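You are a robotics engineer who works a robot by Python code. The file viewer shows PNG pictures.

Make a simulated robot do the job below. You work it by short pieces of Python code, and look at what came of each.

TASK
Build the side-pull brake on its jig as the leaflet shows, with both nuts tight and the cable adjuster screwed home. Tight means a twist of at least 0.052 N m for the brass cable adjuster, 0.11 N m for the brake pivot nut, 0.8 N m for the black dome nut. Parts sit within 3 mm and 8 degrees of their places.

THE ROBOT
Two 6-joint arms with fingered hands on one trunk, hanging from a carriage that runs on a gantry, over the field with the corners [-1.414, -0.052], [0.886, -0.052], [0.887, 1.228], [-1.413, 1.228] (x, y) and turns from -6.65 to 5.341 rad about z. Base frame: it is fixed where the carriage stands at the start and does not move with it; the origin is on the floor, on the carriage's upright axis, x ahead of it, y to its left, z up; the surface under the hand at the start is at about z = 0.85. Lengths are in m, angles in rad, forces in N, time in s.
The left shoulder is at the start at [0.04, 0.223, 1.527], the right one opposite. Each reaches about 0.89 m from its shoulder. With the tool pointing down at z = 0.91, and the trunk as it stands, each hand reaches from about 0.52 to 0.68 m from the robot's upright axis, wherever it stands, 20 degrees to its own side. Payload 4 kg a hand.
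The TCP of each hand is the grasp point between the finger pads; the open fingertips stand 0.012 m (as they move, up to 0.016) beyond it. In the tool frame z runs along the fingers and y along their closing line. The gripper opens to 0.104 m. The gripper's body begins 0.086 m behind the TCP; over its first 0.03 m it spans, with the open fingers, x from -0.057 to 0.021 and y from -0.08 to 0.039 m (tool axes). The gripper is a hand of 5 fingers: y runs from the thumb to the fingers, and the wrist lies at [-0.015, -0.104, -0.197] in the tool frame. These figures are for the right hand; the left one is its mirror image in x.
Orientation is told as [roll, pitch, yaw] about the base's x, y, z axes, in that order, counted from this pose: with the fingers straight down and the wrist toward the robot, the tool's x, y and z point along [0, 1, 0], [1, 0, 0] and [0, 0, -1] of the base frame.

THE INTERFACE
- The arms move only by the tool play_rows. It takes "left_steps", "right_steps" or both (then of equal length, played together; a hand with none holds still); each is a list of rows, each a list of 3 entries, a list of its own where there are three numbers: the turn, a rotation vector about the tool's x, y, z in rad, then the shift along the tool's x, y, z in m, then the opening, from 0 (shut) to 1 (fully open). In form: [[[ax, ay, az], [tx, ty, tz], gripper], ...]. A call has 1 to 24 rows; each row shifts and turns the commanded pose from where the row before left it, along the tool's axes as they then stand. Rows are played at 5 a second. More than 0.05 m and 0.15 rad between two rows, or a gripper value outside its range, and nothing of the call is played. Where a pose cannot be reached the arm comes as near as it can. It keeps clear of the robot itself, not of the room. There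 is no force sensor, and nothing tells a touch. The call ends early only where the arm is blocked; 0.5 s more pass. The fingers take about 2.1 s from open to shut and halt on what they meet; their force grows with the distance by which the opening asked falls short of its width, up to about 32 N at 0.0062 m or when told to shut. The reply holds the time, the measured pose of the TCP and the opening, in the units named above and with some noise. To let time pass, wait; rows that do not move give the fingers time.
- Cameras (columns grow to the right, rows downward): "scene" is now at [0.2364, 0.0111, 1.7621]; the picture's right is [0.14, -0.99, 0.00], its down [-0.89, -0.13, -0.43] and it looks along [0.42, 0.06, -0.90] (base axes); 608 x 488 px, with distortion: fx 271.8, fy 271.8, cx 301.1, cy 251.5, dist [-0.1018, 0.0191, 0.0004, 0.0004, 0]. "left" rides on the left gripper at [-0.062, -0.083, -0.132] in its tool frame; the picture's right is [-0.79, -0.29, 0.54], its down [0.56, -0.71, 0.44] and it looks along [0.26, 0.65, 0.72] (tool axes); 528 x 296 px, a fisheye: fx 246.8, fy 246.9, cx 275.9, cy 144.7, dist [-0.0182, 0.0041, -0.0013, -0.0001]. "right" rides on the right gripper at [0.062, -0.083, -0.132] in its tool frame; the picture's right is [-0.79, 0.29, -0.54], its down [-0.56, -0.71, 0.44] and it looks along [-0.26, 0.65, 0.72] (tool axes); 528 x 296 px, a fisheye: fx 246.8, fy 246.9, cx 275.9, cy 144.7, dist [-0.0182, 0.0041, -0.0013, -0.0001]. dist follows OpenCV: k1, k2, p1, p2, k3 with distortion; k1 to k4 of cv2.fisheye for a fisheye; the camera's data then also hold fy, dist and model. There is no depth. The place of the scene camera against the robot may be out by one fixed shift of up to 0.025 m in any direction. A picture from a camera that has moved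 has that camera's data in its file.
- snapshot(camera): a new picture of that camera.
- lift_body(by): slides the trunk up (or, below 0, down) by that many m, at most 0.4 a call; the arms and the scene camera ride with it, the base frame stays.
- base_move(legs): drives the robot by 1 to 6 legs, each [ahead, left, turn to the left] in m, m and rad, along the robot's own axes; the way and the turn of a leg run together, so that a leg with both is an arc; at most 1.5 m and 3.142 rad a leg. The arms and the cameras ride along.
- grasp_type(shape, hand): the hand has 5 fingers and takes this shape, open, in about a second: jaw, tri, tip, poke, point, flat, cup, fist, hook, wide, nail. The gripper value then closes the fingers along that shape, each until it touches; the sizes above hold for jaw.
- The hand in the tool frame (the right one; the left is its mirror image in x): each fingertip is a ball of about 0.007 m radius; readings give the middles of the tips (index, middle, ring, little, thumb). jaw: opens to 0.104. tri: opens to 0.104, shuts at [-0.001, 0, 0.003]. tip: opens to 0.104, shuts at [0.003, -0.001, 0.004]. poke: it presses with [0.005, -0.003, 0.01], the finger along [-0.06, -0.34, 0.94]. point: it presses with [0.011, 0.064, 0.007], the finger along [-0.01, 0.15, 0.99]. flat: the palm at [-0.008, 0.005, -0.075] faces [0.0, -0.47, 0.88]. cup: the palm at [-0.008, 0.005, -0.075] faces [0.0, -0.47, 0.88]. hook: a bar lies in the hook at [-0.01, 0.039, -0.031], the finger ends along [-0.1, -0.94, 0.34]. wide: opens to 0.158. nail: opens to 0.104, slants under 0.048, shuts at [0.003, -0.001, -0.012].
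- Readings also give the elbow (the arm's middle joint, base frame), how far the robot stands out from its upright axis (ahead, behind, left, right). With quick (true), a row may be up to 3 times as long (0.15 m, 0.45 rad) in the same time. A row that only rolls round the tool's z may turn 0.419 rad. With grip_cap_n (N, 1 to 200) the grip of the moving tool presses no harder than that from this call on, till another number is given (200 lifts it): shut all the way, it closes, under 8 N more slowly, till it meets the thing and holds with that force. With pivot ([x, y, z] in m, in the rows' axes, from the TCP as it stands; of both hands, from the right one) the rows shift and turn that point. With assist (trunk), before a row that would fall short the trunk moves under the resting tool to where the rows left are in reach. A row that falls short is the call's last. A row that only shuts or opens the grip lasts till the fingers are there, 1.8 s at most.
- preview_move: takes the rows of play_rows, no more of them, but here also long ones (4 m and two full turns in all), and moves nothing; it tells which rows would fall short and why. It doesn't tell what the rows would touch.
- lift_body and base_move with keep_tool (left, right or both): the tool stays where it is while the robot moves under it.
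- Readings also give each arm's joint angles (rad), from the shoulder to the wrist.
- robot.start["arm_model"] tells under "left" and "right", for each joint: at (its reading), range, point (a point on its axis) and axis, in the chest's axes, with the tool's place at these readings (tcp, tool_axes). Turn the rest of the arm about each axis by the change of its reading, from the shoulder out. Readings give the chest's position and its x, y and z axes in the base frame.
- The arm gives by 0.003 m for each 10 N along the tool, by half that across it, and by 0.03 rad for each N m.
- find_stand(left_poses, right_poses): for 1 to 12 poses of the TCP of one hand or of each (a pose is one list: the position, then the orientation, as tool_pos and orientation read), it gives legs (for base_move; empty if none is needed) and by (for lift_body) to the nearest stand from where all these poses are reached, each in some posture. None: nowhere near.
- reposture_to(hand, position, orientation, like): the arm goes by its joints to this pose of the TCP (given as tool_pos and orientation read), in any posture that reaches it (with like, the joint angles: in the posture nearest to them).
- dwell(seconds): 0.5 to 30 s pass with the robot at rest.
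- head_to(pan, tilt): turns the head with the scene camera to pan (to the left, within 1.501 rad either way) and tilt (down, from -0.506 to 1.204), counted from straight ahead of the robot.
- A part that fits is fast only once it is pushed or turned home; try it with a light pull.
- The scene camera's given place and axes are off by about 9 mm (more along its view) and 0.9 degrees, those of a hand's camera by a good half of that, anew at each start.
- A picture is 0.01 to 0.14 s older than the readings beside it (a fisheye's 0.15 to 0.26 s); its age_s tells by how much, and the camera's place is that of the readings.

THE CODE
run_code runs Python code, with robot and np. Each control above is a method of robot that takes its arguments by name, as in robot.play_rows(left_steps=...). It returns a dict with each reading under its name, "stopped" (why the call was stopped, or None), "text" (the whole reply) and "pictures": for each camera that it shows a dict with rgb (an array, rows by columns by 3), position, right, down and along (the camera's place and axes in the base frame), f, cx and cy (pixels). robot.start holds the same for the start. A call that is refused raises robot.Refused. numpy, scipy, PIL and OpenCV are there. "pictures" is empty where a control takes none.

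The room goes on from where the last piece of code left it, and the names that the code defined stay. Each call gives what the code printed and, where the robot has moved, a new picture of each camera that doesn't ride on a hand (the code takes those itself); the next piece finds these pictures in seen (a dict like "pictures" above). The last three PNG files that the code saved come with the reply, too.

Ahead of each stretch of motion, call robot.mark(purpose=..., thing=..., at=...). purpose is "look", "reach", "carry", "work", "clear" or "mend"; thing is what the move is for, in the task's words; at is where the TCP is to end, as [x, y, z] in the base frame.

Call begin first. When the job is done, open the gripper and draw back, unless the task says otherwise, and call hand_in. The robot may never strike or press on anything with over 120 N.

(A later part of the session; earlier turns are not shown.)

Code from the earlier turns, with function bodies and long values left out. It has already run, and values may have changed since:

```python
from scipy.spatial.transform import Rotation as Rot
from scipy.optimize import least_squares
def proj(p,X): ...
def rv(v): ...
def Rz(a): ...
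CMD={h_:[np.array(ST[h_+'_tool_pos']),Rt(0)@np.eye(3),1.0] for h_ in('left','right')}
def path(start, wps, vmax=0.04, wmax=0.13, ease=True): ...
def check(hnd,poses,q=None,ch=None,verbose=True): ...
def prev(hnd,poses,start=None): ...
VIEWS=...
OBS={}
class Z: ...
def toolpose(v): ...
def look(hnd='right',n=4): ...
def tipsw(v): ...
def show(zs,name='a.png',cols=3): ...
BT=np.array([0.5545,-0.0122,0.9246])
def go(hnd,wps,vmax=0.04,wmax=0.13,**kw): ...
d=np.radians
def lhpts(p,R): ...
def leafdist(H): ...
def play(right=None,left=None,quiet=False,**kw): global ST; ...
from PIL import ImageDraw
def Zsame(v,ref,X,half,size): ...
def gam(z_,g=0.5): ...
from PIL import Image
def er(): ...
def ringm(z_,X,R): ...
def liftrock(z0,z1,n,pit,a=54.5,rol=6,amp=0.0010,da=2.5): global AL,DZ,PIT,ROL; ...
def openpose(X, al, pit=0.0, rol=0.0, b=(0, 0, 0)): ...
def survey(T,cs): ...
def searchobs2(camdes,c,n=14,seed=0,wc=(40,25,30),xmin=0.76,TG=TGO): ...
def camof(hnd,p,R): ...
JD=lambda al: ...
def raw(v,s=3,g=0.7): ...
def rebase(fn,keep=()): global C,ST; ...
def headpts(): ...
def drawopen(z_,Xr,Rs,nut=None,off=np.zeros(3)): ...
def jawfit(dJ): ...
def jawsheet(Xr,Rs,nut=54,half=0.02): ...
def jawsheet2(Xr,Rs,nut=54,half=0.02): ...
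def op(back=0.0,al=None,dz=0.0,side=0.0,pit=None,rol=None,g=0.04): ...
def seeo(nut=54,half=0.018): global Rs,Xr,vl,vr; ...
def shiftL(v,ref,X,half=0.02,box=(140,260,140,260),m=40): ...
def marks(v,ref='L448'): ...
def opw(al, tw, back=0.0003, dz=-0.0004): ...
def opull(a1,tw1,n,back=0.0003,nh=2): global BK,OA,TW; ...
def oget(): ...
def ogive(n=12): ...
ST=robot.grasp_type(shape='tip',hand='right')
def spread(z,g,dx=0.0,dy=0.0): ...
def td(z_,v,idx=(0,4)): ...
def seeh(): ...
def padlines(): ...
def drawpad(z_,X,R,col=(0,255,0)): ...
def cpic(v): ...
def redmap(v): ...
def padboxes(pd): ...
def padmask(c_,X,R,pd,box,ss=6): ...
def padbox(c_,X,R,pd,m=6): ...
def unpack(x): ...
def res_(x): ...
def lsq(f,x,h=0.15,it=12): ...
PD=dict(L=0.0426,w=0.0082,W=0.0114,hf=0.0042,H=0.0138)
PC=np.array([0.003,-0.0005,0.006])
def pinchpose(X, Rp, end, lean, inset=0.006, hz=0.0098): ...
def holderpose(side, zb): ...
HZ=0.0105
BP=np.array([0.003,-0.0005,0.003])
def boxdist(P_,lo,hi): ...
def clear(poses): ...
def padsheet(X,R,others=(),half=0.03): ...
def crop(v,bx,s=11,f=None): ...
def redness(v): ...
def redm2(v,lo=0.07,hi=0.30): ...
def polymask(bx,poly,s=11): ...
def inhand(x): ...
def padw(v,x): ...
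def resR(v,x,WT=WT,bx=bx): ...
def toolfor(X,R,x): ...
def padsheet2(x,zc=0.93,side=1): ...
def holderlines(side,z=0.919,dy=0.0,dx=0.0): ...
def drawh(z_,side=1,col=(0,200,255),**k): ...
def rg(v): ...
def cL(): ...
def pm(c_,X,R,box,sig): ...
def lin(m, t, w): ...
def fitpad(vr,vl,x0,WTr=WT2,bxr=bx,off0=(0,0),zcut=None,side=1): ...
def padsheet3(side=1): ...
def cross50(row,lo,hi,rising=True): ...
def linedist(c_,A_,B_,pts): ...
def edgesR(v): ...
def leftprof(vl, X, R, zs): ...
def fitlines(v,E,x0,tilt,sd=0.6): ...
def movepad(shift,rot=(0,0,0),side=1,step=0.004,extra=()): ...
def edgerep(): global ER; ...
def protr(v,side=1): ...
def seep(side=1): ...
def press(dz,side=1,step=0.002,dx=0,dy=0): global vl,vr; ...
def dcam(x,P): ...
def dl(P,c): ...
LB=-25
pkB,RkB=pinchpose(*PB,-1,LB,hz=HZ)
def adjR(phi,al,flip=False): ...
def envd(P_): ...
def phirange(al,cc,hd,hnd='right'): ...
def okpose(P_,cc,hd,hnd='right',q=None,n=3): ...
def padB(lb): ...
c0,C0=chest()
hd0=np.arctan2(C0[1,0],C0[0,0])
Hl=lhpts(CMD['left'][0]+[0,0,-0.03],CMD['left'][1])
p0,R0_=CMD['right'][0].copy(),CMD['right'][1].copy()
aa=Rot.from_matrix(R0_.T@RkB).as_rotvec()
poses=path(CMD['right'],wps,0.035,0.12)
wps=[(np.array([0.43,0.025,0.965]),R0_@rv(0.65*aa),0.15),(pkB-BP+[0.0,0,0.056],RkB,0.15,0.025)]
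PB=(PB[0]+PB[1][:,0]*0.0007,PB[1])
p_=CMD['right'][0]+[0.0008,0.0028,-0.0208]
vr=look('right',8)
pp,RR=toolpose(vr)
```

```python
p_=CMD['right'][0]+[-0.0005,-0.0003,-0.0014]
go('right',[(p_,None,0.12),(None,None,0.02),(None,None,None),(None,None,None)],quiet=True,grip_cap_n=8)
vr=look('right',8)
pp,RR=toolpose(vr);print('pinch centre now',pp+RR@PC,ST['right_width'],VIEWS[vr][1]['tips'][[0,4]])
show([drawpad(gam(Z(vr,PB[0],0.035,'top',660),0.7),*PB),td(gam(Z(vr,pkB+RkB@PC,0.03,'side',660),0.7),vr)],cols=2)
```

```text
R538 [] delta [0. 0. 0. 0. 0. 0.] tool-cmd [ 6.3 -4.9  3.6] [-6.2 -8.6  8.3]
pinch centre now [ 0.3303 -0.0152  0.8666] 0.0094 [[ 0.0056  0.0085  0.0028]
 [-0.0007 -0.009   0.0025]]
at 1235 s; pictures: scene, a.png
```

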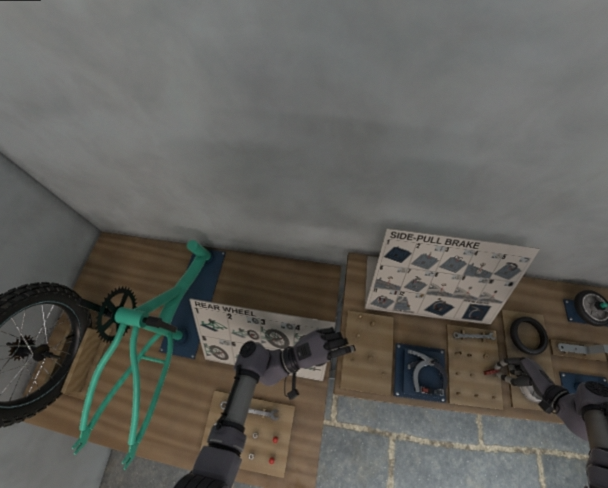

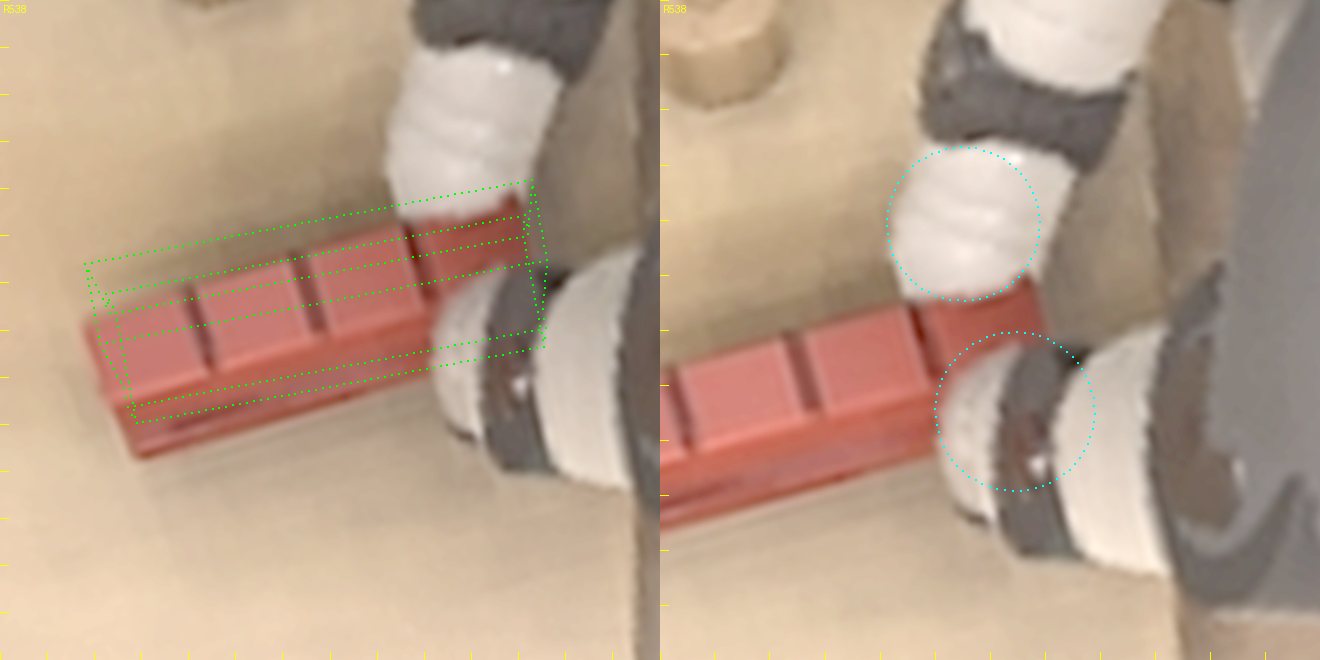

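```python
robot.mark(purpose='carry',thing='second red brake pad',at=list(pinchpose(*holderpose(-1,0.897),-1,LB,hz=HZ)[0]))
rebase(lambda:robot.lift_body(by=0.035))
vr=look('right',10);vl=look('left',6);marks(vl)
print(ST['right_width'],VIEWS[vr][1]['tips'][[0,4]])
pp,RR=toolpose(vr);u0=np.array(proj(cpic(vr),pp+RR@PC));print(u0)
bx2=(190,160,290,230)
ims=[crop('R538',bx2,9),crop(vr,bx2,9)]
W_=Image.new('RGB',(sum(i.width for i in ims),ims[0].height));x_=0
for i in ims:W_.paste(i,(x_,0));x_+=i.width
W_.save('a.png')
```

```text
None [ 0.0018 -0.0004  0.0326] 0.0
right t 1236.0 cmd [ 0.3205 -0.0109  0.8997] meas-cmd mm [ 3.  -4.7  4.3] rot mrad [-7. -6. 10.] w 0.0073 chest z 1.5471 stopped None
left t 1236.0 cmd [ 0.8012 -0.0084  1.0454] meas-cmd mm [ 1.4 -2.1  3.7] rot mrad [10. -1. 10.] w 0.0202 chest z 1.5471 stopped None
R539 ['scr_br', 'scr_fr'] delta [-1.3  1.6 -1.3 -0.9 -1.1 -0.5] tool-cmd [ 2.6 -5.   5.7] [-8.2 -4.9  5.1]
L483 deck (0.7, 1.4, 0.99) {'dome': (0.4, 0.7, 0.68), 'lever': (0.7, 1.2, 0.95), 'sholder': (-5.1, -2.3, 0.82), 'eye': (-5.4, 3.7, 0.5)}
0.0073 [[ 0.0056  0.0085  0.0028]
 [ 0.0004 -0.009   0.0015]]
[270.229  195.1579]
at 1236 s; pictures: scene, a.png
```

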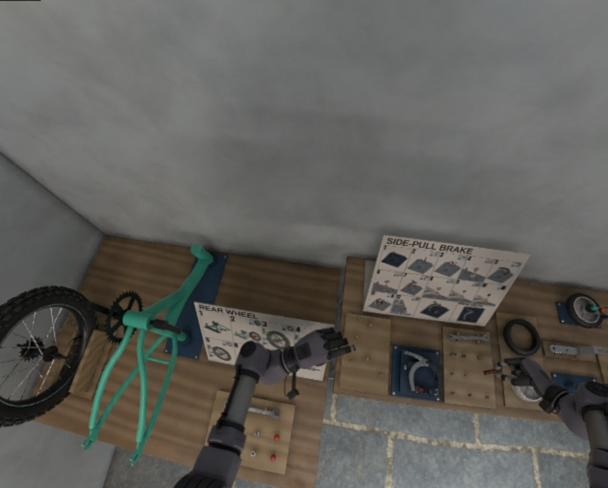

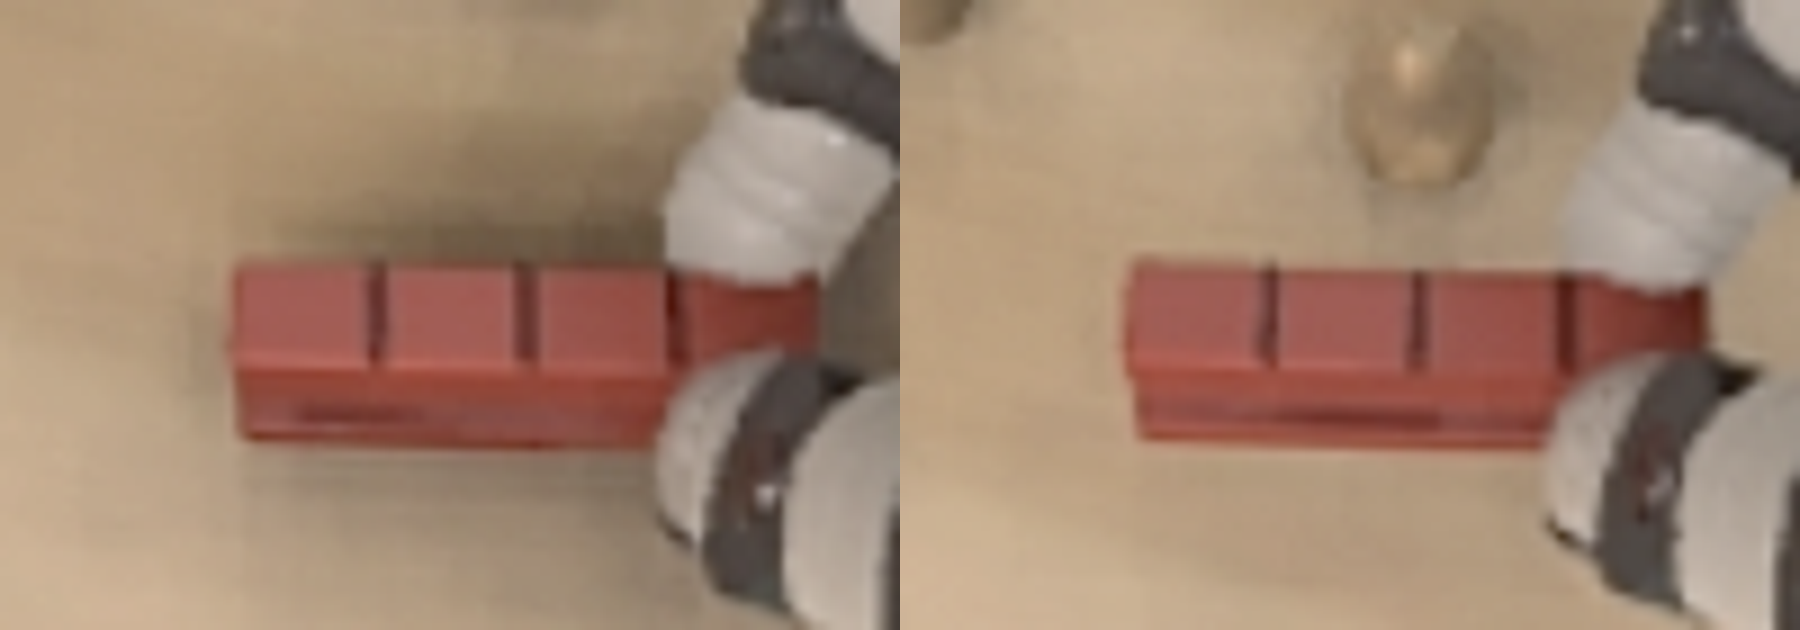

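```python
from scipy.ndimage import map_coordinates as mc
def chan(v,k):
    im=np.array(VIEWS[v][1]['rgb'],np.float32);return {'rg':im[...,0]-im[...,1],'g':im[...,1],'r':im[...,0],'y':im@np.array([.3,.59,.11],np.float32)}[k]
def findedge(A,u,n,mode,rad=2.0):
    t=np.arange(-rad-1,rad+1.01,0.1);e=np.array([-n[1],n[0]])
    a=np.mean([mc(A,[u[1]+t*n[1]+s*e[1],u[0]+t*n[0]+s*e[0]],order=3,prefilter=False) for s in (-0.7,0,0.7)],0)
    g=-a if mode=='dark' else np.gradient(a)*(1 if mode=='up' else -1)
    g=g[10:-10];i=np.argmax(g)
    if i in (0,len(g)-1):return None
    return u+n*t[10+i]
def padBfeat(pd):
    L,w,W,hf,H=[pd[k] for k in ('L','w','W','hf','H')];F=[]
    xs=[-0.007,-0.004,0.004,0.007,0.015,0.018]
    for x in xs:F+=[('e1',(x,-w/2,H),(1,0,0),(0,-1,0),'rg','down'),('e2',(x,w/2,H),(1,0,0),(0,1,0),'g','down'),('e3',(x,W/2,0),(1,0,0),(0,1,0),'rg','down')]
    for k,x in enumerate((-L/4,0,L/4)):
        for y in (-0.002,0,0.002):F.append(('g%d'%k,(x,y,H),(0,1,0),(1,0,0),'r','dark'))
    for y in (-0.002,0,0.002):F.append(('end',(L/2,y,H),(0,1,0),(1,0,0),'rg','down'))
    for z in (0.001,0.003):F.append(('ef',(L/2,W/2,z),(0,0,1),(1,0,0),'rg','down'))
    for y in (-0.001,0.001):F.append(('top',(-L/2,y,H),(0,1,0),(-1,0,0),'rg','down'))
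    return F
def measureF(v,c_,X,R,F,rad=2.0):
    out=[];ch={k:chan(v,k) for k in ('rg','g','r')}
    for nm,P_,t_,o_,k,mode in F:
        P_=X+R@np.array(P_);u=np.array(proj(c_,P_));e=np.array(proj(c_,P_+R@np.array(t_)*1e-3))-u;e/=np.linalg.norm(e);n=np.array([-e[1],e[0]])
        if n@(np.array(proj(c_,P_+R@np.array(o_)*1e-3))-u)<0:n=-n
        m=findedge(ch[k],u,n,mode,rad);out.append(None if m is None else (m,n))
    return out
def resF(c_,X,R,F,M,bias=None):
    return np.array([0 if m is None else m[1]@(m[0]-np.array(proj(c_,X+R@np.array(f[1]))))-(bias.get(f[0],0) if bias else 0) for f,m in zip(F,M)])
F=padBfeat(PD);nm=np.array([f[0] for f in F])
# calibrate on the pad lying flat
X,R=PB;c_=cpic('R537')
for it in range(3):
    M=measureF('R537',c_,X,R,F)
    s_=least_squares(lambda x:resF(c_,X+np.r_[x[:2],0]*1e-3,Rz(d(x[2]))@R,F,M),np.zeros(3));X=X+np.r_[s_.x[:2],0]*1e-3;R=Rz(d(s_.x[2]))@R
r_=resF(c_,X,R,F,M);BI={k:float(np.mean(r_[nm==k])) for k in set(nm)};print(X,{k:round(a,2) for k,a in BI.items()},np.round(r_-[BI[k] for k in nm],2))
p2,R2_=toolpose('R537');Xh0=R2_.T@(X-p2);Rh0=R2_.T@R
def inhand(x):
    o_=np.array([-PD['L']/2+0.006,0,0.0105]);R=Rh0@rv(d(x[3:]));return Xh0+Rh0@(o_+x[:3]*1e-3)-R@o_,R
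def fitB(v,x0,sd=(2,2,1.0,8,3,8),rad=2.0,xp=None):
    x=np.array(x0,float);c_=cpic(v);xp=x.copy() if xp is None else xp
    for it in range(4):
        M=measureF(v,c_,*padw(v,x),F,rad if it<2 else 1.2)
        s_=least_squares(lambda x:np.r_[resF(c_,*padw(v,x),F,M,BI)/0.15,(x-xp)/np.array(sd)],x,loss='soft_l1');x=s_.x
    print(v,x.round(2),'rms',np.std(s_.fun[:-6]*0.15).round(2),'sd',np.sqrt(np.diag(np.linalg.inv(s_.jac.T@s_.jac))).round(2),sum(m is None for m in M));return x
xa=fitB('R538',[0,1.5,0,-3,0,5],rad=3,xp=np.array([0,0,0,0,0,0.]));XH=fitB(vr,xa,xp=np.array([0,0,0,0,0,0.]))
show([drawpad(gam(Z(v,padw(v,x)[0],0.03,'top',660),0.7),*padw(v,x)) for v,x in (('R538',xa),(vr,XH))],cols=2)
```

```text
[ 0.344  -0.0127  0.8562] {np.str_('g1'): 0.03, np.str_('e1'): 0.03, np.str_('g2'): 0.13, np.str_('end'): -0.13, np.str_('top'): -0.3, np.str_('e3'): -0.5, np.str_('ef'): -0.5, np.str_('e2'): 0.57, np.str_('g0'): 0.07} [ 0.06  0.34  0.1  -0.14 -0.16 -0.1   0.07 -0.37  0.2   0.17 -0.17  0.1  -0.13  0.03 -0.1  -0.03  0.33 -0.2  -0.07 -0.07  0.13  0.07 -0.03 -0.03 -0.03  0.07 -0.03  0.03  0.13 -0.17 -0.1   0.1  -0.1   0.1 ]
R538 [ 0.18  1.18  1.42 -4.29 -0.    6.58] rms 0.12 sd [0.04 0.21 0.41 0.32 0.55 0.3 ] 0
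R539 [ 0.69  1.28  0.74 -3.74  1.27  5.44] rms 0.15 sd [0.05 0.27 0.55 0.34 0.61 0.31] 0
at 1236 s; pictures: a.png
```

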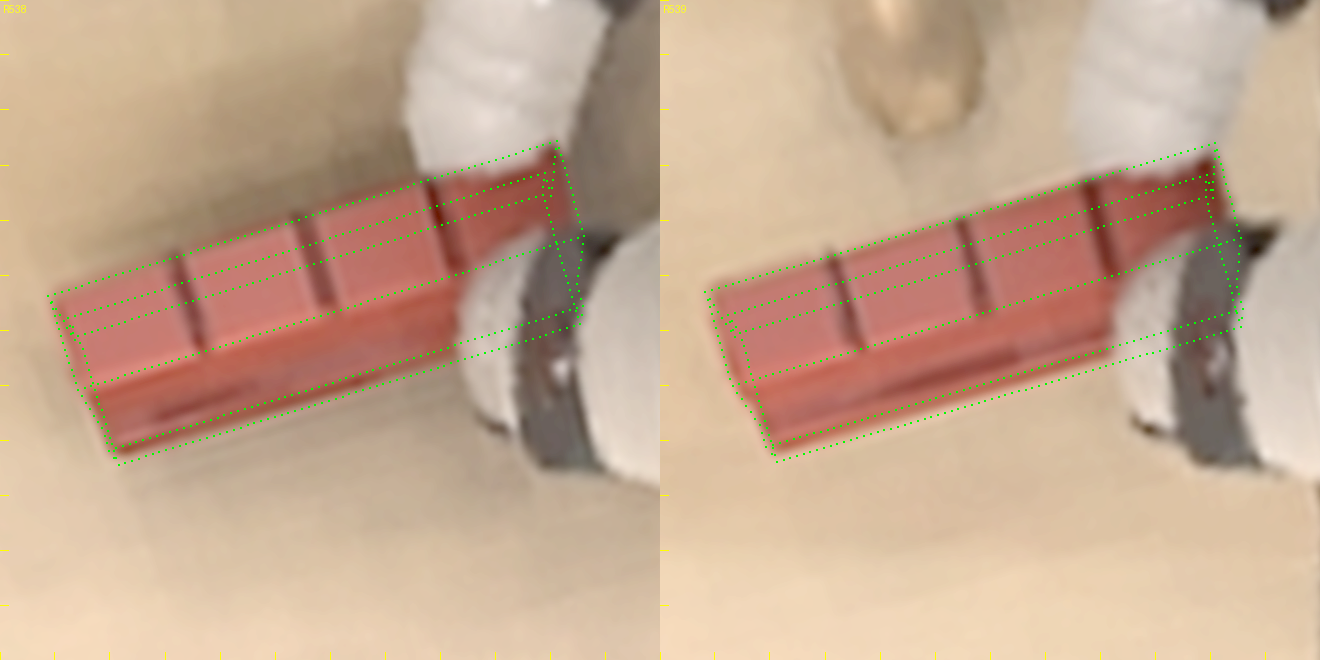

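```python
ph,Rh_=toolfor(*holderpose(-1,0.928),XH);print(ph,Rh_)
p0=CMD['right'][0];R0_=CMD['right'][1];aa=Rot.from_matrix(R0_.T@Rh_).as_rotvec()
wps=[(p0+[0.02,0.005,0.035],R0_@rv(0.12*aa),None),(np.array([0.44,0.04,0.98]),R0_@rv(0.6*aa),None),(ph-BP+[-0.012,0,0.014],Rh_,None),(ph-BP,None,None,0.01)]
poses=path(CMD['right'],wps,0.03,0.12);print(len(poses),check('right',poses,verbose=False));clear(poses)
Xh,Rh=inhand(XH)
for p in poses:
    c=p[0]+BP+p[1]@Xh;A=np.array([c+p[1]@Rh@b for B in padboxes(PD) for b in B]);print(p[0].round(3),'pad low',A[:,2].min().round(3),'x',A[:,0].min().round(3),A[:,0].max().round(3))
fin=[(toolfor(*holderpose(-1,z),XH)[0]-BP,Rh_,0.02) for z in (0.915,0.905,0.895)]
print(check('right',poses+fin,verbose=False));clear(fin)
print(prev('right',(poses+fin)[:24]))
```

```text
[0.5413 0.065  0.9712] [[ 0.4318 -0.0963 -0.8968]
 [-0.3466 -0.9357 -0.0664]
 [-0.8327  0.3395 -0.4374]]
17 (np.float64(9.015577632183538e-06), np.float64(0.11937078185682429), np.float64(0.49307434564367225), array([-0.5186, -0.0706,  1.2879, -2.0477, -1.0277,  1.4322]))
to brake [0.044 0.06  0.078 0.05  0.077 0.091 0.113 0.132 0.132 0.148 0.086 0.104 0.179] 
lowest [0.907 0.96  0.998 0.965 0.979 0.942 0.944 0.947 0.971 1.013 0.949 0.94  1.035]
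[ 0.331 -0.008  0.917] pad low 0.9 x 0.33 0.376
[ 0.341 -0.006  0.935] pad low 0.914 x 0.338 0.385
[0.355 0.001 0.941] pad low 0.917 x 0.351 0.398
[0.369 0.007 0.948] pad low 0.92 x 0.364 0.411
[0.383 0.014 0.954] pad low 0.923 x 0.377 0.423
[0.397 0.02  0.961] pad low 0.926 x 0.39 0.435
[0.412 0.027 0.967] pad low 0.93 x 0.403 0.446
[0.426 0.033 0.974] pad low 0.934 x 0.416 0.457
[0.44 0.04 0.98] pad low 0.939 x 0.43 0.468
[0.454 0.044 0.98 ] pad low 0.938 x 0.444 0.478
[0.469 0.048 0.981] pad low 0.938 x 0.458 0.489
[0.483 0.053 0.981] pad low 0.938 x 0.472 0.499
[0.498 0.057 0.981] pad low 0.939 x 0.486 0.509
[0.512 0.061 0.982] pad low 0.94 x 0.5 0.519
[0.526 0.065 0.982] pad low 0.942 x 0.515 0.529
[0.532 0.065 0.975] pad low 0.935 x 0.521 0.535
[0.538 0.065 0.968] pad low 0.928 x 0.527 0.541
(np.float64(9.015577632183538e-06), np.float64(0.11937078185682429), np.float64(0.49307434564367225), array([-0.4465, -0.058 ,  1.1151, -2.085 , -1.0755,  1.5344]))
to brake [0.011 0.027 0.045 0.026 0.057 0.058 0.08  0.099 0.099 0.117 0.084 0.11  0.16 ] 
lowest [0.932 0.948 0.966 0.932 0.946 0.979 1.001 1.02  1.019 1.029 0.916 0.907 1.002]
every row is in reach
at 1236 s; pictures: scene
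```

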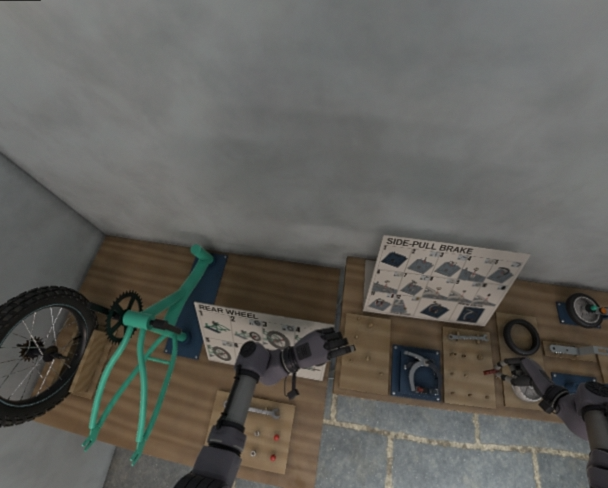

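```python
play(right=poses+[poses[-1]]*2,quiet=True)
vr=look('right',10);vl=look('left',8);marks(vl);print(ST['right_width'],VIEWS[vr][1]['tips'][[0,4]])
XH=fitB(vr,XH)
OL=np.array([0,0.0007,-0.0015])
def padsheet4():
    X,R=padw(vr,XH);c_=np.array([BT[0]-0.022,0.0657,0.935]);lo=X+R[:,0]*PD['L']/2
    show([drawh(drawpad(gam(Z(vr,c_,0.04,'side',660),0.7),X,R),-1),gam(Z(vr,c_-[0,0,0.013],0.02,'side',660),0.7),drawh(drawpad(gam(Zsame(vl,'L448',c_,0.04,660),0.7),X+OL,R),-1)],cols=3)
    print('pad',X.round(4),'low end',lo.round(4),'rot err',np.degrees(Rot.from_matrix(R@holderpose(-1,0)[1].T).as_rotvec()).round(1))
padsheet4();raw(vr).save('raw.png')
```

```text
R540 ['scr_fl'] delta [ 0.1 -0.9  0.3  1.1 -0.2 -0.6] tool-cmd [ 4.4 -3.6  4.1] [-11.4  -5.3   4.5]
L484 deck (0.9, 1.2, 0.99) {'dome': (0.5, 0.4, 0.74), 'lever': (0.6, 1.0, 0.95), 'sholder': (-5.3, -2.5, 0.77), 'eye': (-6.9, 2.6, 0.29)}
0.007 [[ 0.0056  0.0085  0.0028]
 [ 0.0008 -0.0098  0.0024]]
R540 [ 0.66  2.67  2.08 -6.65  2.89  2.27] rms 0.31 sd [0.05 0.31 0.64 0.34 0.67 0.36] 3
pad [0.529  0.0622 0.9514] low end [0.5285 0.0607 0.9294] rot err [-3.8  1.6  3. ]
at 1240 s; pictures: scene, a.png, raw.png
```

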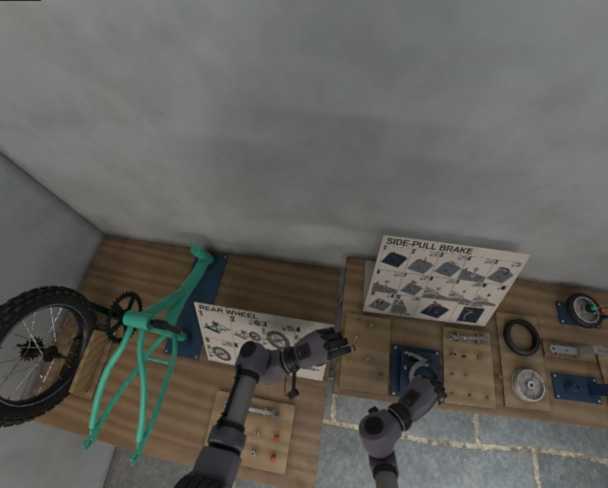

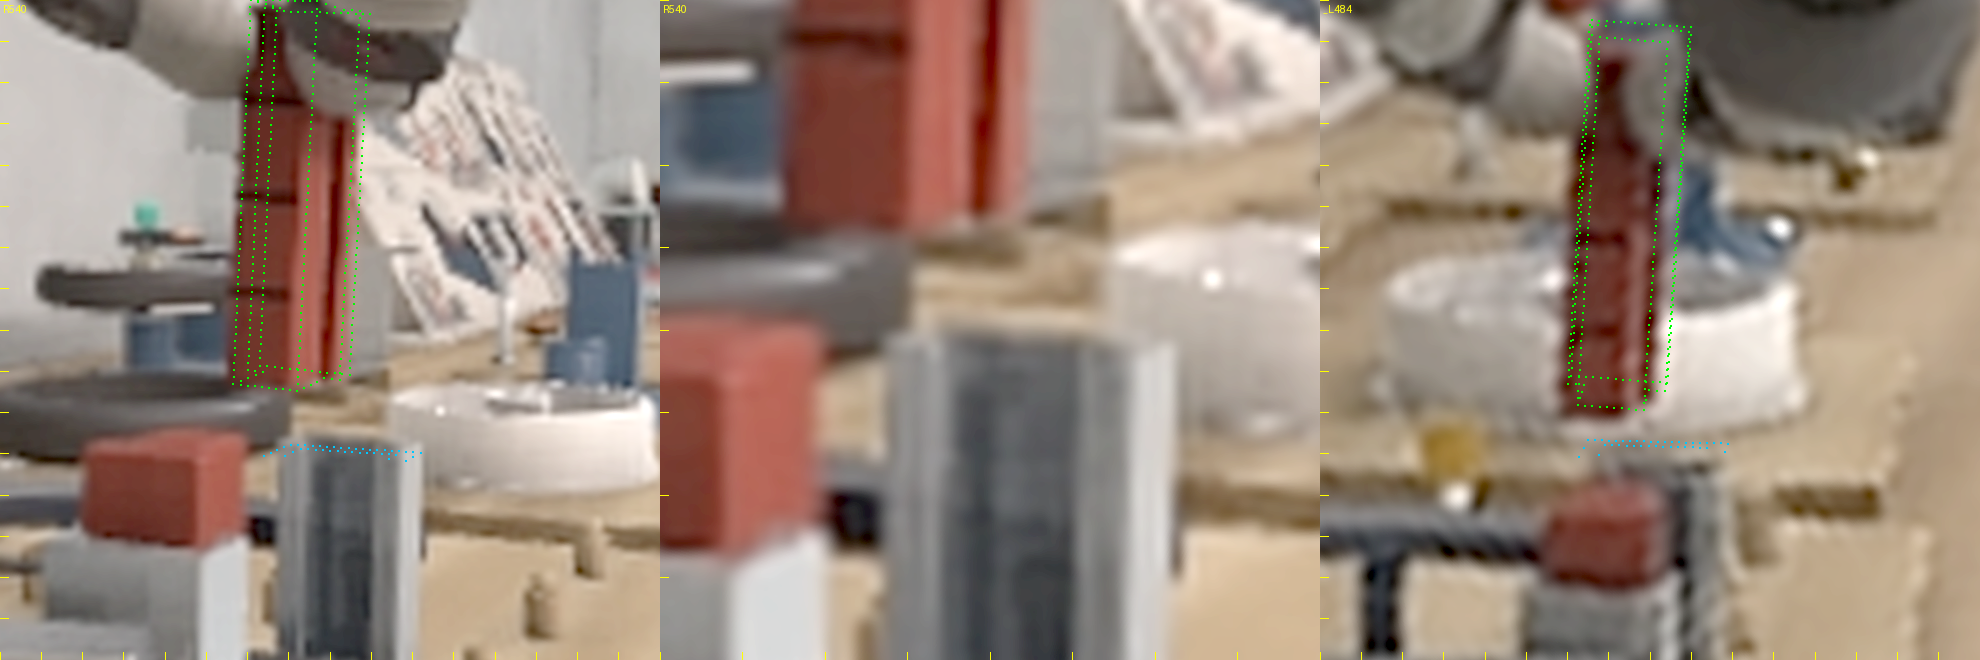

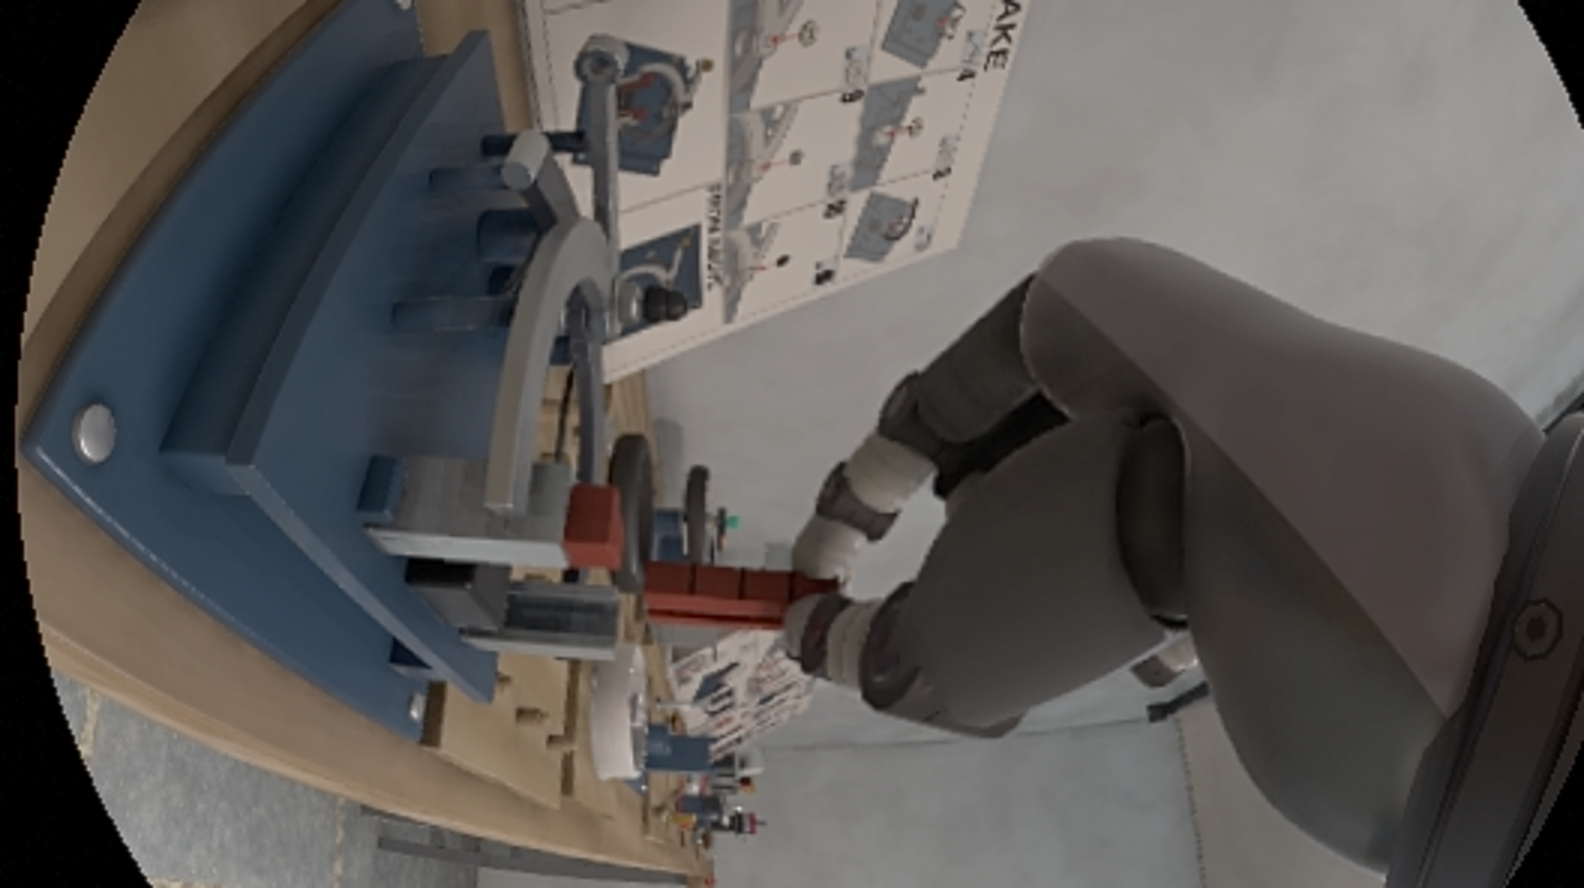

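```python
def prof(v,c_,x,z,k,y0=0.048,y1=0.084,dz=0.0015):
    ys=np.arange(y0,y1,0.0001);A=chan(v,k);o=[]
    for zz in np.linspace(z-dz,z+dz,7):
        u_=np.array(proj(c_,np.c_[np.full(len(ys),x),ys,np.full(len(ys),zz)]));o.append(mc(A,[u_[:,1],u_[:,0]],order=3))
    return ys*1000,np.mean(o,0)
def plotp(items,name='a.png',W=1900,H=300):
    I_=Image.new('RGB',(W,H*len(items)),'white');D_=ImageDraw.Draw(I_)
    for j,(t,cur) in enumerate(items):
        xs=cur[0][0];f=lambda x:(x-xs[0])/(xs[-1]-xs[0])*(W-20)+10
        for x in np.arange(np.ceil(xs[0]),xs[-1]):
            D_.line([f(x),j*H,f(x),j*H+H],fill=(150,150,150) if x%5==0 else (230,230,230))
            if x%2==0:D_.text((f(x)+2,j*H+H-12),'%d'%x,fill=0)
        for (x,a),col in zip(cur,('black','red','blue','green')):
            lo,hi=a.min(),a.max();D_.line([(f(p),j*H+H-20-(q-lo)/(hi-lo+1e-6)*(H-40)) for p,q in zip(x,a)],fill=col,width=2)
        D_.text((5,j*H+3),t,fill=(0,0,200))
    I_.save(name)
cR=cpic(vr);print(cR['position'],cL()['position'])
plotp([('R holder z.914 (x=.5325)',[prof(vr,cR,0.5325,0.914,'y'),prof(vr,cR,0.5325,0.905,'y')]),('R pad low (x=.5325): y, rg',[prof(vr,cR,0.5325,0.934,'y'),prof(vr,cR,0.5325,0.934,'rg')]),
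 ('L467 holder z.912/.905; now',[prof('L467',cL(),0.5325,0.912,'y'),prof('L467',cL(),0.5325,0.908,'y'),prof(vl,cL(),0.5325,0.912,'y')]),('L pad low y, rg',[prof(vl,cL(),0.5325,0.933,'y'),prof(vl,cL(),0.5325,0.933,'rg'),prof(vl,cL(),0.5325,0.948,'y')])]);marks('L467')
```

```text
[0.6951 0.1267 0.9506] [0.9157 0.1098 1.0112]
L467 deck (0.5, 0.4, 0.97) {'dome': (0.6, 0.5, 0.69), 'lever': (0.5, 0.2, 0.95), 'sholder': (-5.3, -2.6, 0.83), 'eye': (-6.1, 1.5, 0.53)}
at 1240 s; pictures: a.png
```

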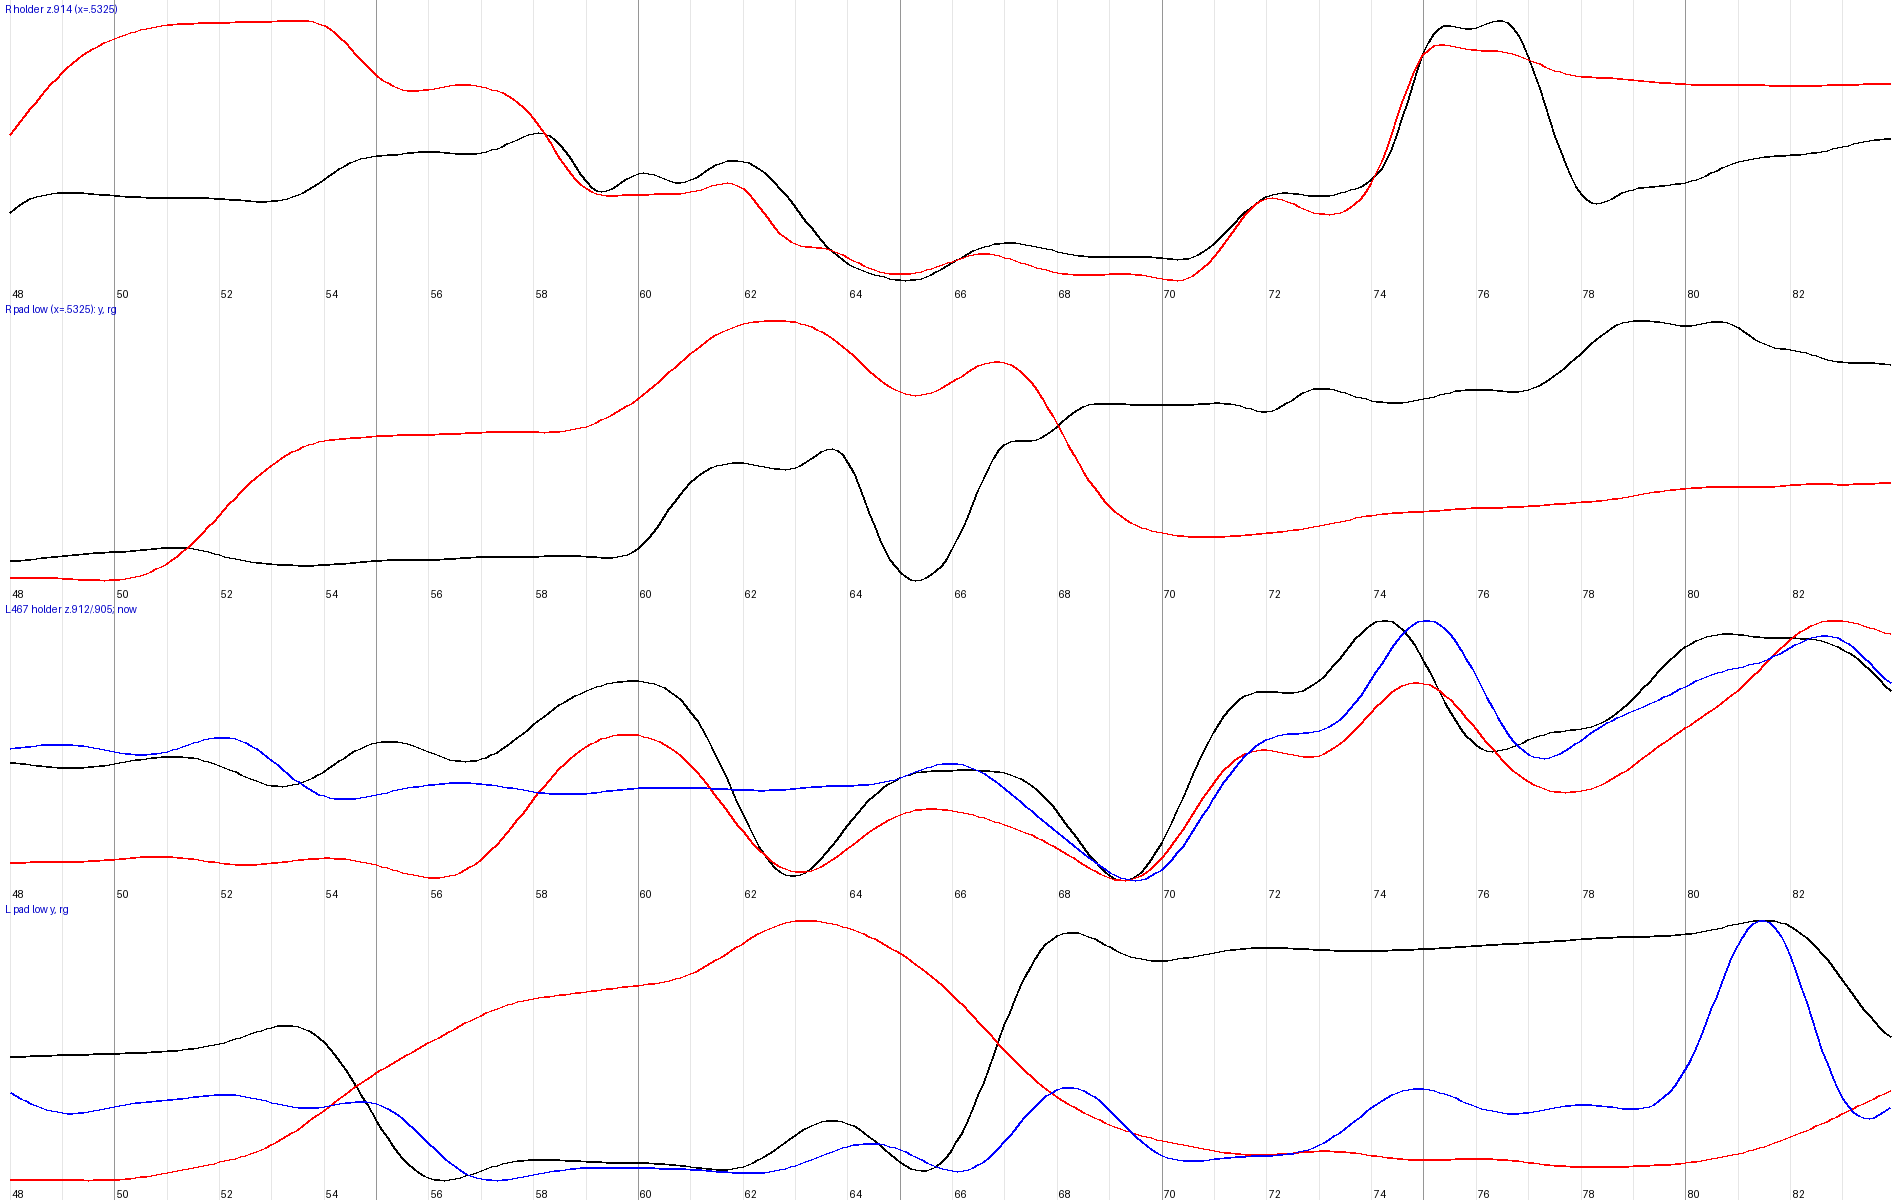

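```python
F=[f if f[0]!='e2' else f[:4]+('r','up') for f in padBfeat(PD)]
BI0=dict(BI);BI['e2']=0.2
XH=fitB(vr,XH,xp=np.array([0.69,1.28,0.74,-3.74,1.27,5.44]))
M=measureF(vr,cR,*padw(vr,XH),F,1.2);r_=resF(cR,*padw(vr,XH),F,M,BI);print({k:np.round(r_[nm==k],2).tolist() for k in sorted(set(nm))})
X,R=padw(vr,XH);print('low end',(X+R[:,0]*0.022).round(4),np.degrees(Rot.from_matrix(R@holderpose(-1,0)[1].T).as_rotvec()).round(1))
vs=[]
for n in range(505,522):
    v='R%d'%n;c_=cpic(v);print(v,np.round(c_['position'],3),[k for k in OBS if k.startswith('scr') and v in OBS[k]])
show([drawh(gam(Z(v,[0.529,0.066,0.919],0.016,'top',490),0.7),-1) for v in ('R513','R514','R515','R516','R517','R518','R519','R520')],cols=4)
```

```text
R540 [ 0.77  1.82  1.21 -1.76  1.69  2.09] rms 0.17 sd [0.04 0.26 0.52 0.38 0.59 0.33] 1
{np.str_('e1'): [-0.03, -0.43, -0.03, -0.23, -0.03, 0.17], np.str_('e2'): [-0.0, -0.4, 0.2, -0.3, -0.2, 0.1], np.str_('e3'): [0.0, 0.0, -0.2, 0.0, 0.0, 0.2], np.str_('ef'): [-0.4, 0.0], np.str_('end'): [0.33, 0.23, 0.03], np.str_('g0'): [-0.17, -0.07, -0.07], np.str_('g1'): [-0.03, -0.03, -0.03], np.str_('g2'): [0.07, -0.13, -0.03], np.str_('top'): [-0.1, 0.0]}
low end [0.5284 0.0607 0.9291] [-4.   0.1 -1.8]
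R505 [ 0.603 -0.143  1.059] ['scr_br']
R506 [ 0.618 -0.128  1.06 ] ['scr_br']
R507 [ 0.603 -0.141  1.059] ['scr_br']
R508 [ 0.591 -0.142  1.059] []
R509 [ 0.58  -0.145  1.059] []
R510 [ 0.57  -0.146  1.059] []
R511 [ 0.563 -0.147  1.061] []
R512 [ 0.596 -0.144  1.06 ] []
R513 [ 0.424 -0.028  1.033] ['scr_bl', 'scr_br']
R514 [ 0.424 -0.02   1.011] ['scr_bl', 'scr_br']
R515 [ 0.424 -0.019  1.031] ['scr_bl', 'scr_br']
R516 [0.461 0.13  1.119] ['scr_br', 'scr_fl', 'scr_fr']
R517 [0.487 0.142 1.07 ] ['scr_fl', 'scr_fr']
R518 [0.486 0.143 1.057] ['scr_fl', 'scr_fr']
R519 [0.489 0.143 1.056] ['scr_fl', 'scr_fr']
R520 [0.469 0.138 1.095] ['scr_br', 'scr_fl', 'scr_fr']
R521 [0.511 0.107 0.912] ['scr_fr']
at 1240 s; pictures: a.png
```

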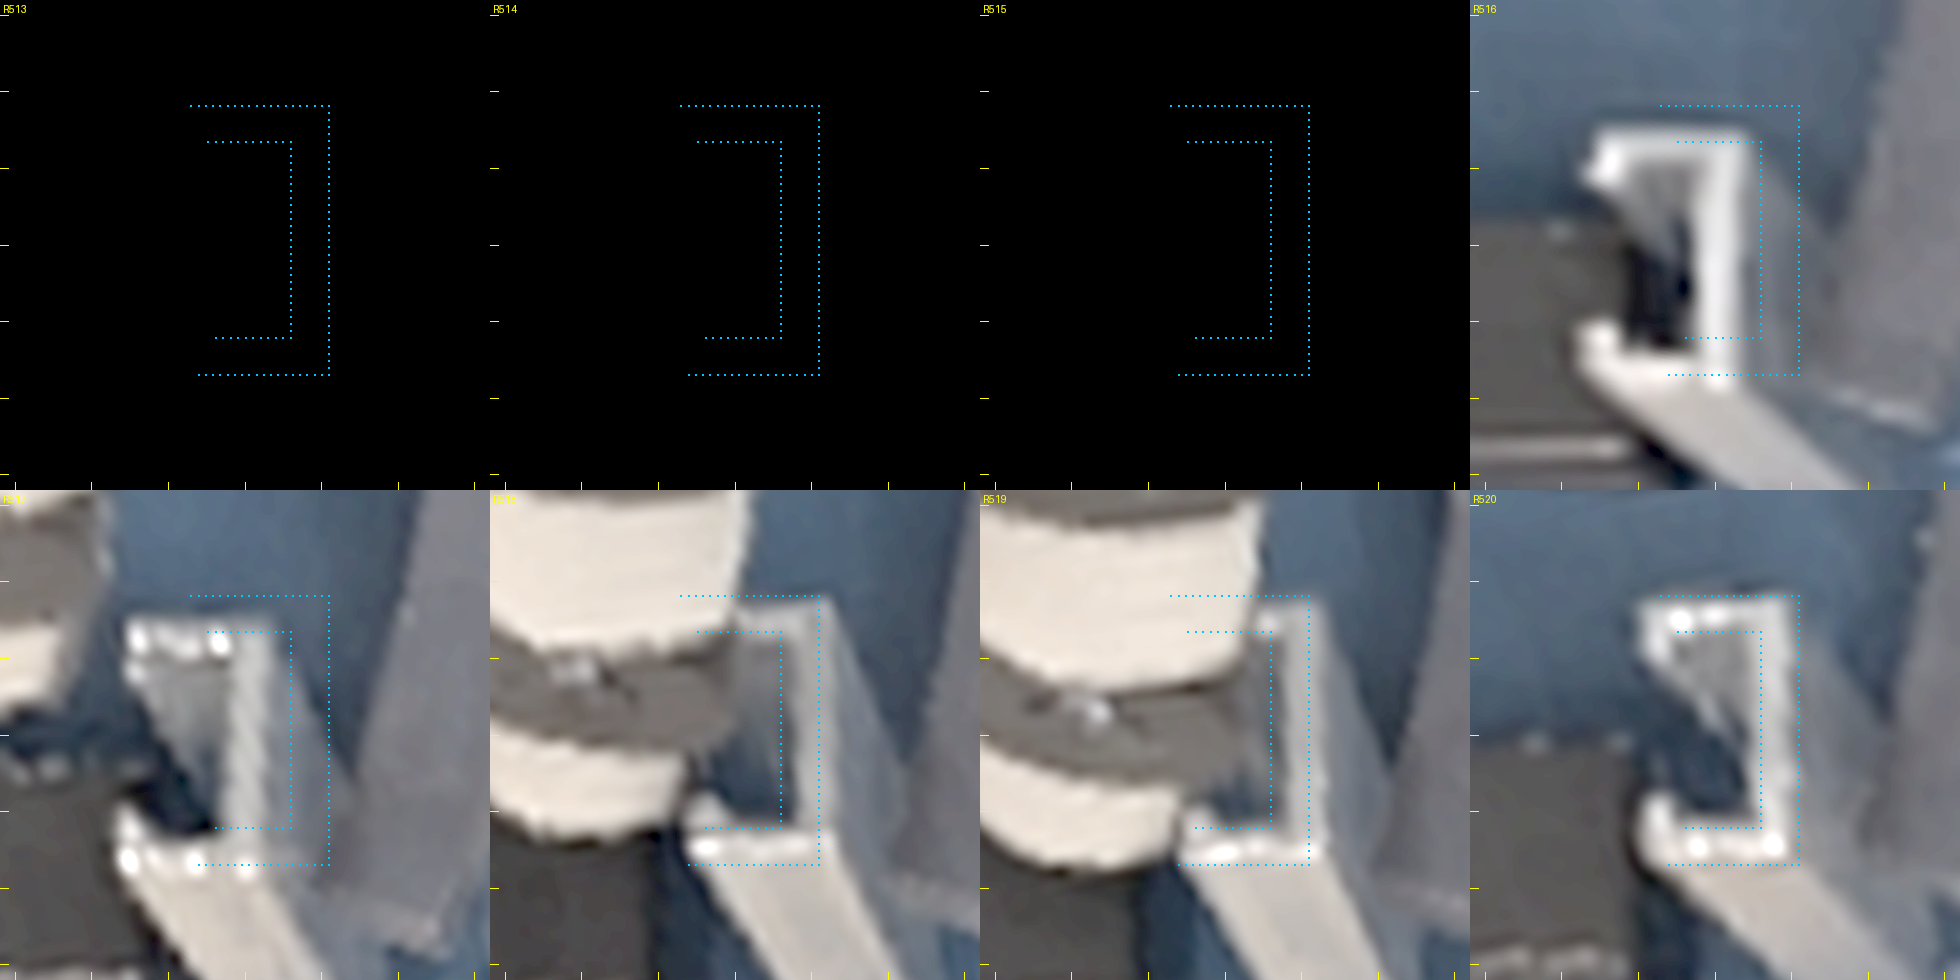

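```python
movepad((-1.8,6.3,-6.0),(4.0,0,1.8),side=-1)
vr=look('right',10);vl=look('left',10);marks(vl);print(ST['right_width'],VIEWS[vr][1]['tips'][[0,4]])
XH=fitB(vr,XH);padsheet4();cR=cpic(vr)
plotp([('R holder z.914 (x=.5325)',[prof(vr,cR,0.5325,0.914,'y'),prof(vr,cR,0.5325,0.905,'y')]),('R pad low (x=.5325): y, rg',[prof(vr,cR,0.5325,0.928,'y'),prof(vr,cR,0.5325,0.928,'rg')]),
 ('L467 holder z.912/.905; now',[prof('L467',cL(),0.5325,0.912,'y'),prof('L467',cL(),0.5325,0.908,'y'),prof(vl,cL(),0.5325,0.912,'y')]),('L pad low y, rg',[prof(vl,cL(),0.5325,0.928,'y'),prof(vl,cL(),0.5325,0.928,'rg'),prof(vl,cL(),0.5325,0.936,'y')])],'b.png')
```

```text
R541 ['scr_fl'] delta [-0.8 -0.3  0.7  0.7 -1.2  0.2] tool-cmd [ 3.5 -3.6  4.8] [-10.6   0.8  10.9]
L485 deck (0.8, 1.0, 0.99) {'dome': (0.4, 0.6, 0.69), 'lever': (0.7, 1.0, 0.94), 'sholder': (-5.3, -2.4, 0.79), 'eye': (-5.9, 4.2, 0.32)}
0.0069 [[ 0.0056  0.0085  0.0028]
 [ 0.0001 -0.008   0.0015]]
R541 [ 0.65  2.14  2.03 -1.52  3.84  1.2 ] rms 0.19 sd [0.04 0.31 0.63 0.42 0.67 0.36] 1
pad [0.5258 0.067  0.9464] low end [0.5248 0.0667 0.9245] rot err [-0.8  2.7  0.1]
at 1241 s; pictures: scene, a.png, b.png
```

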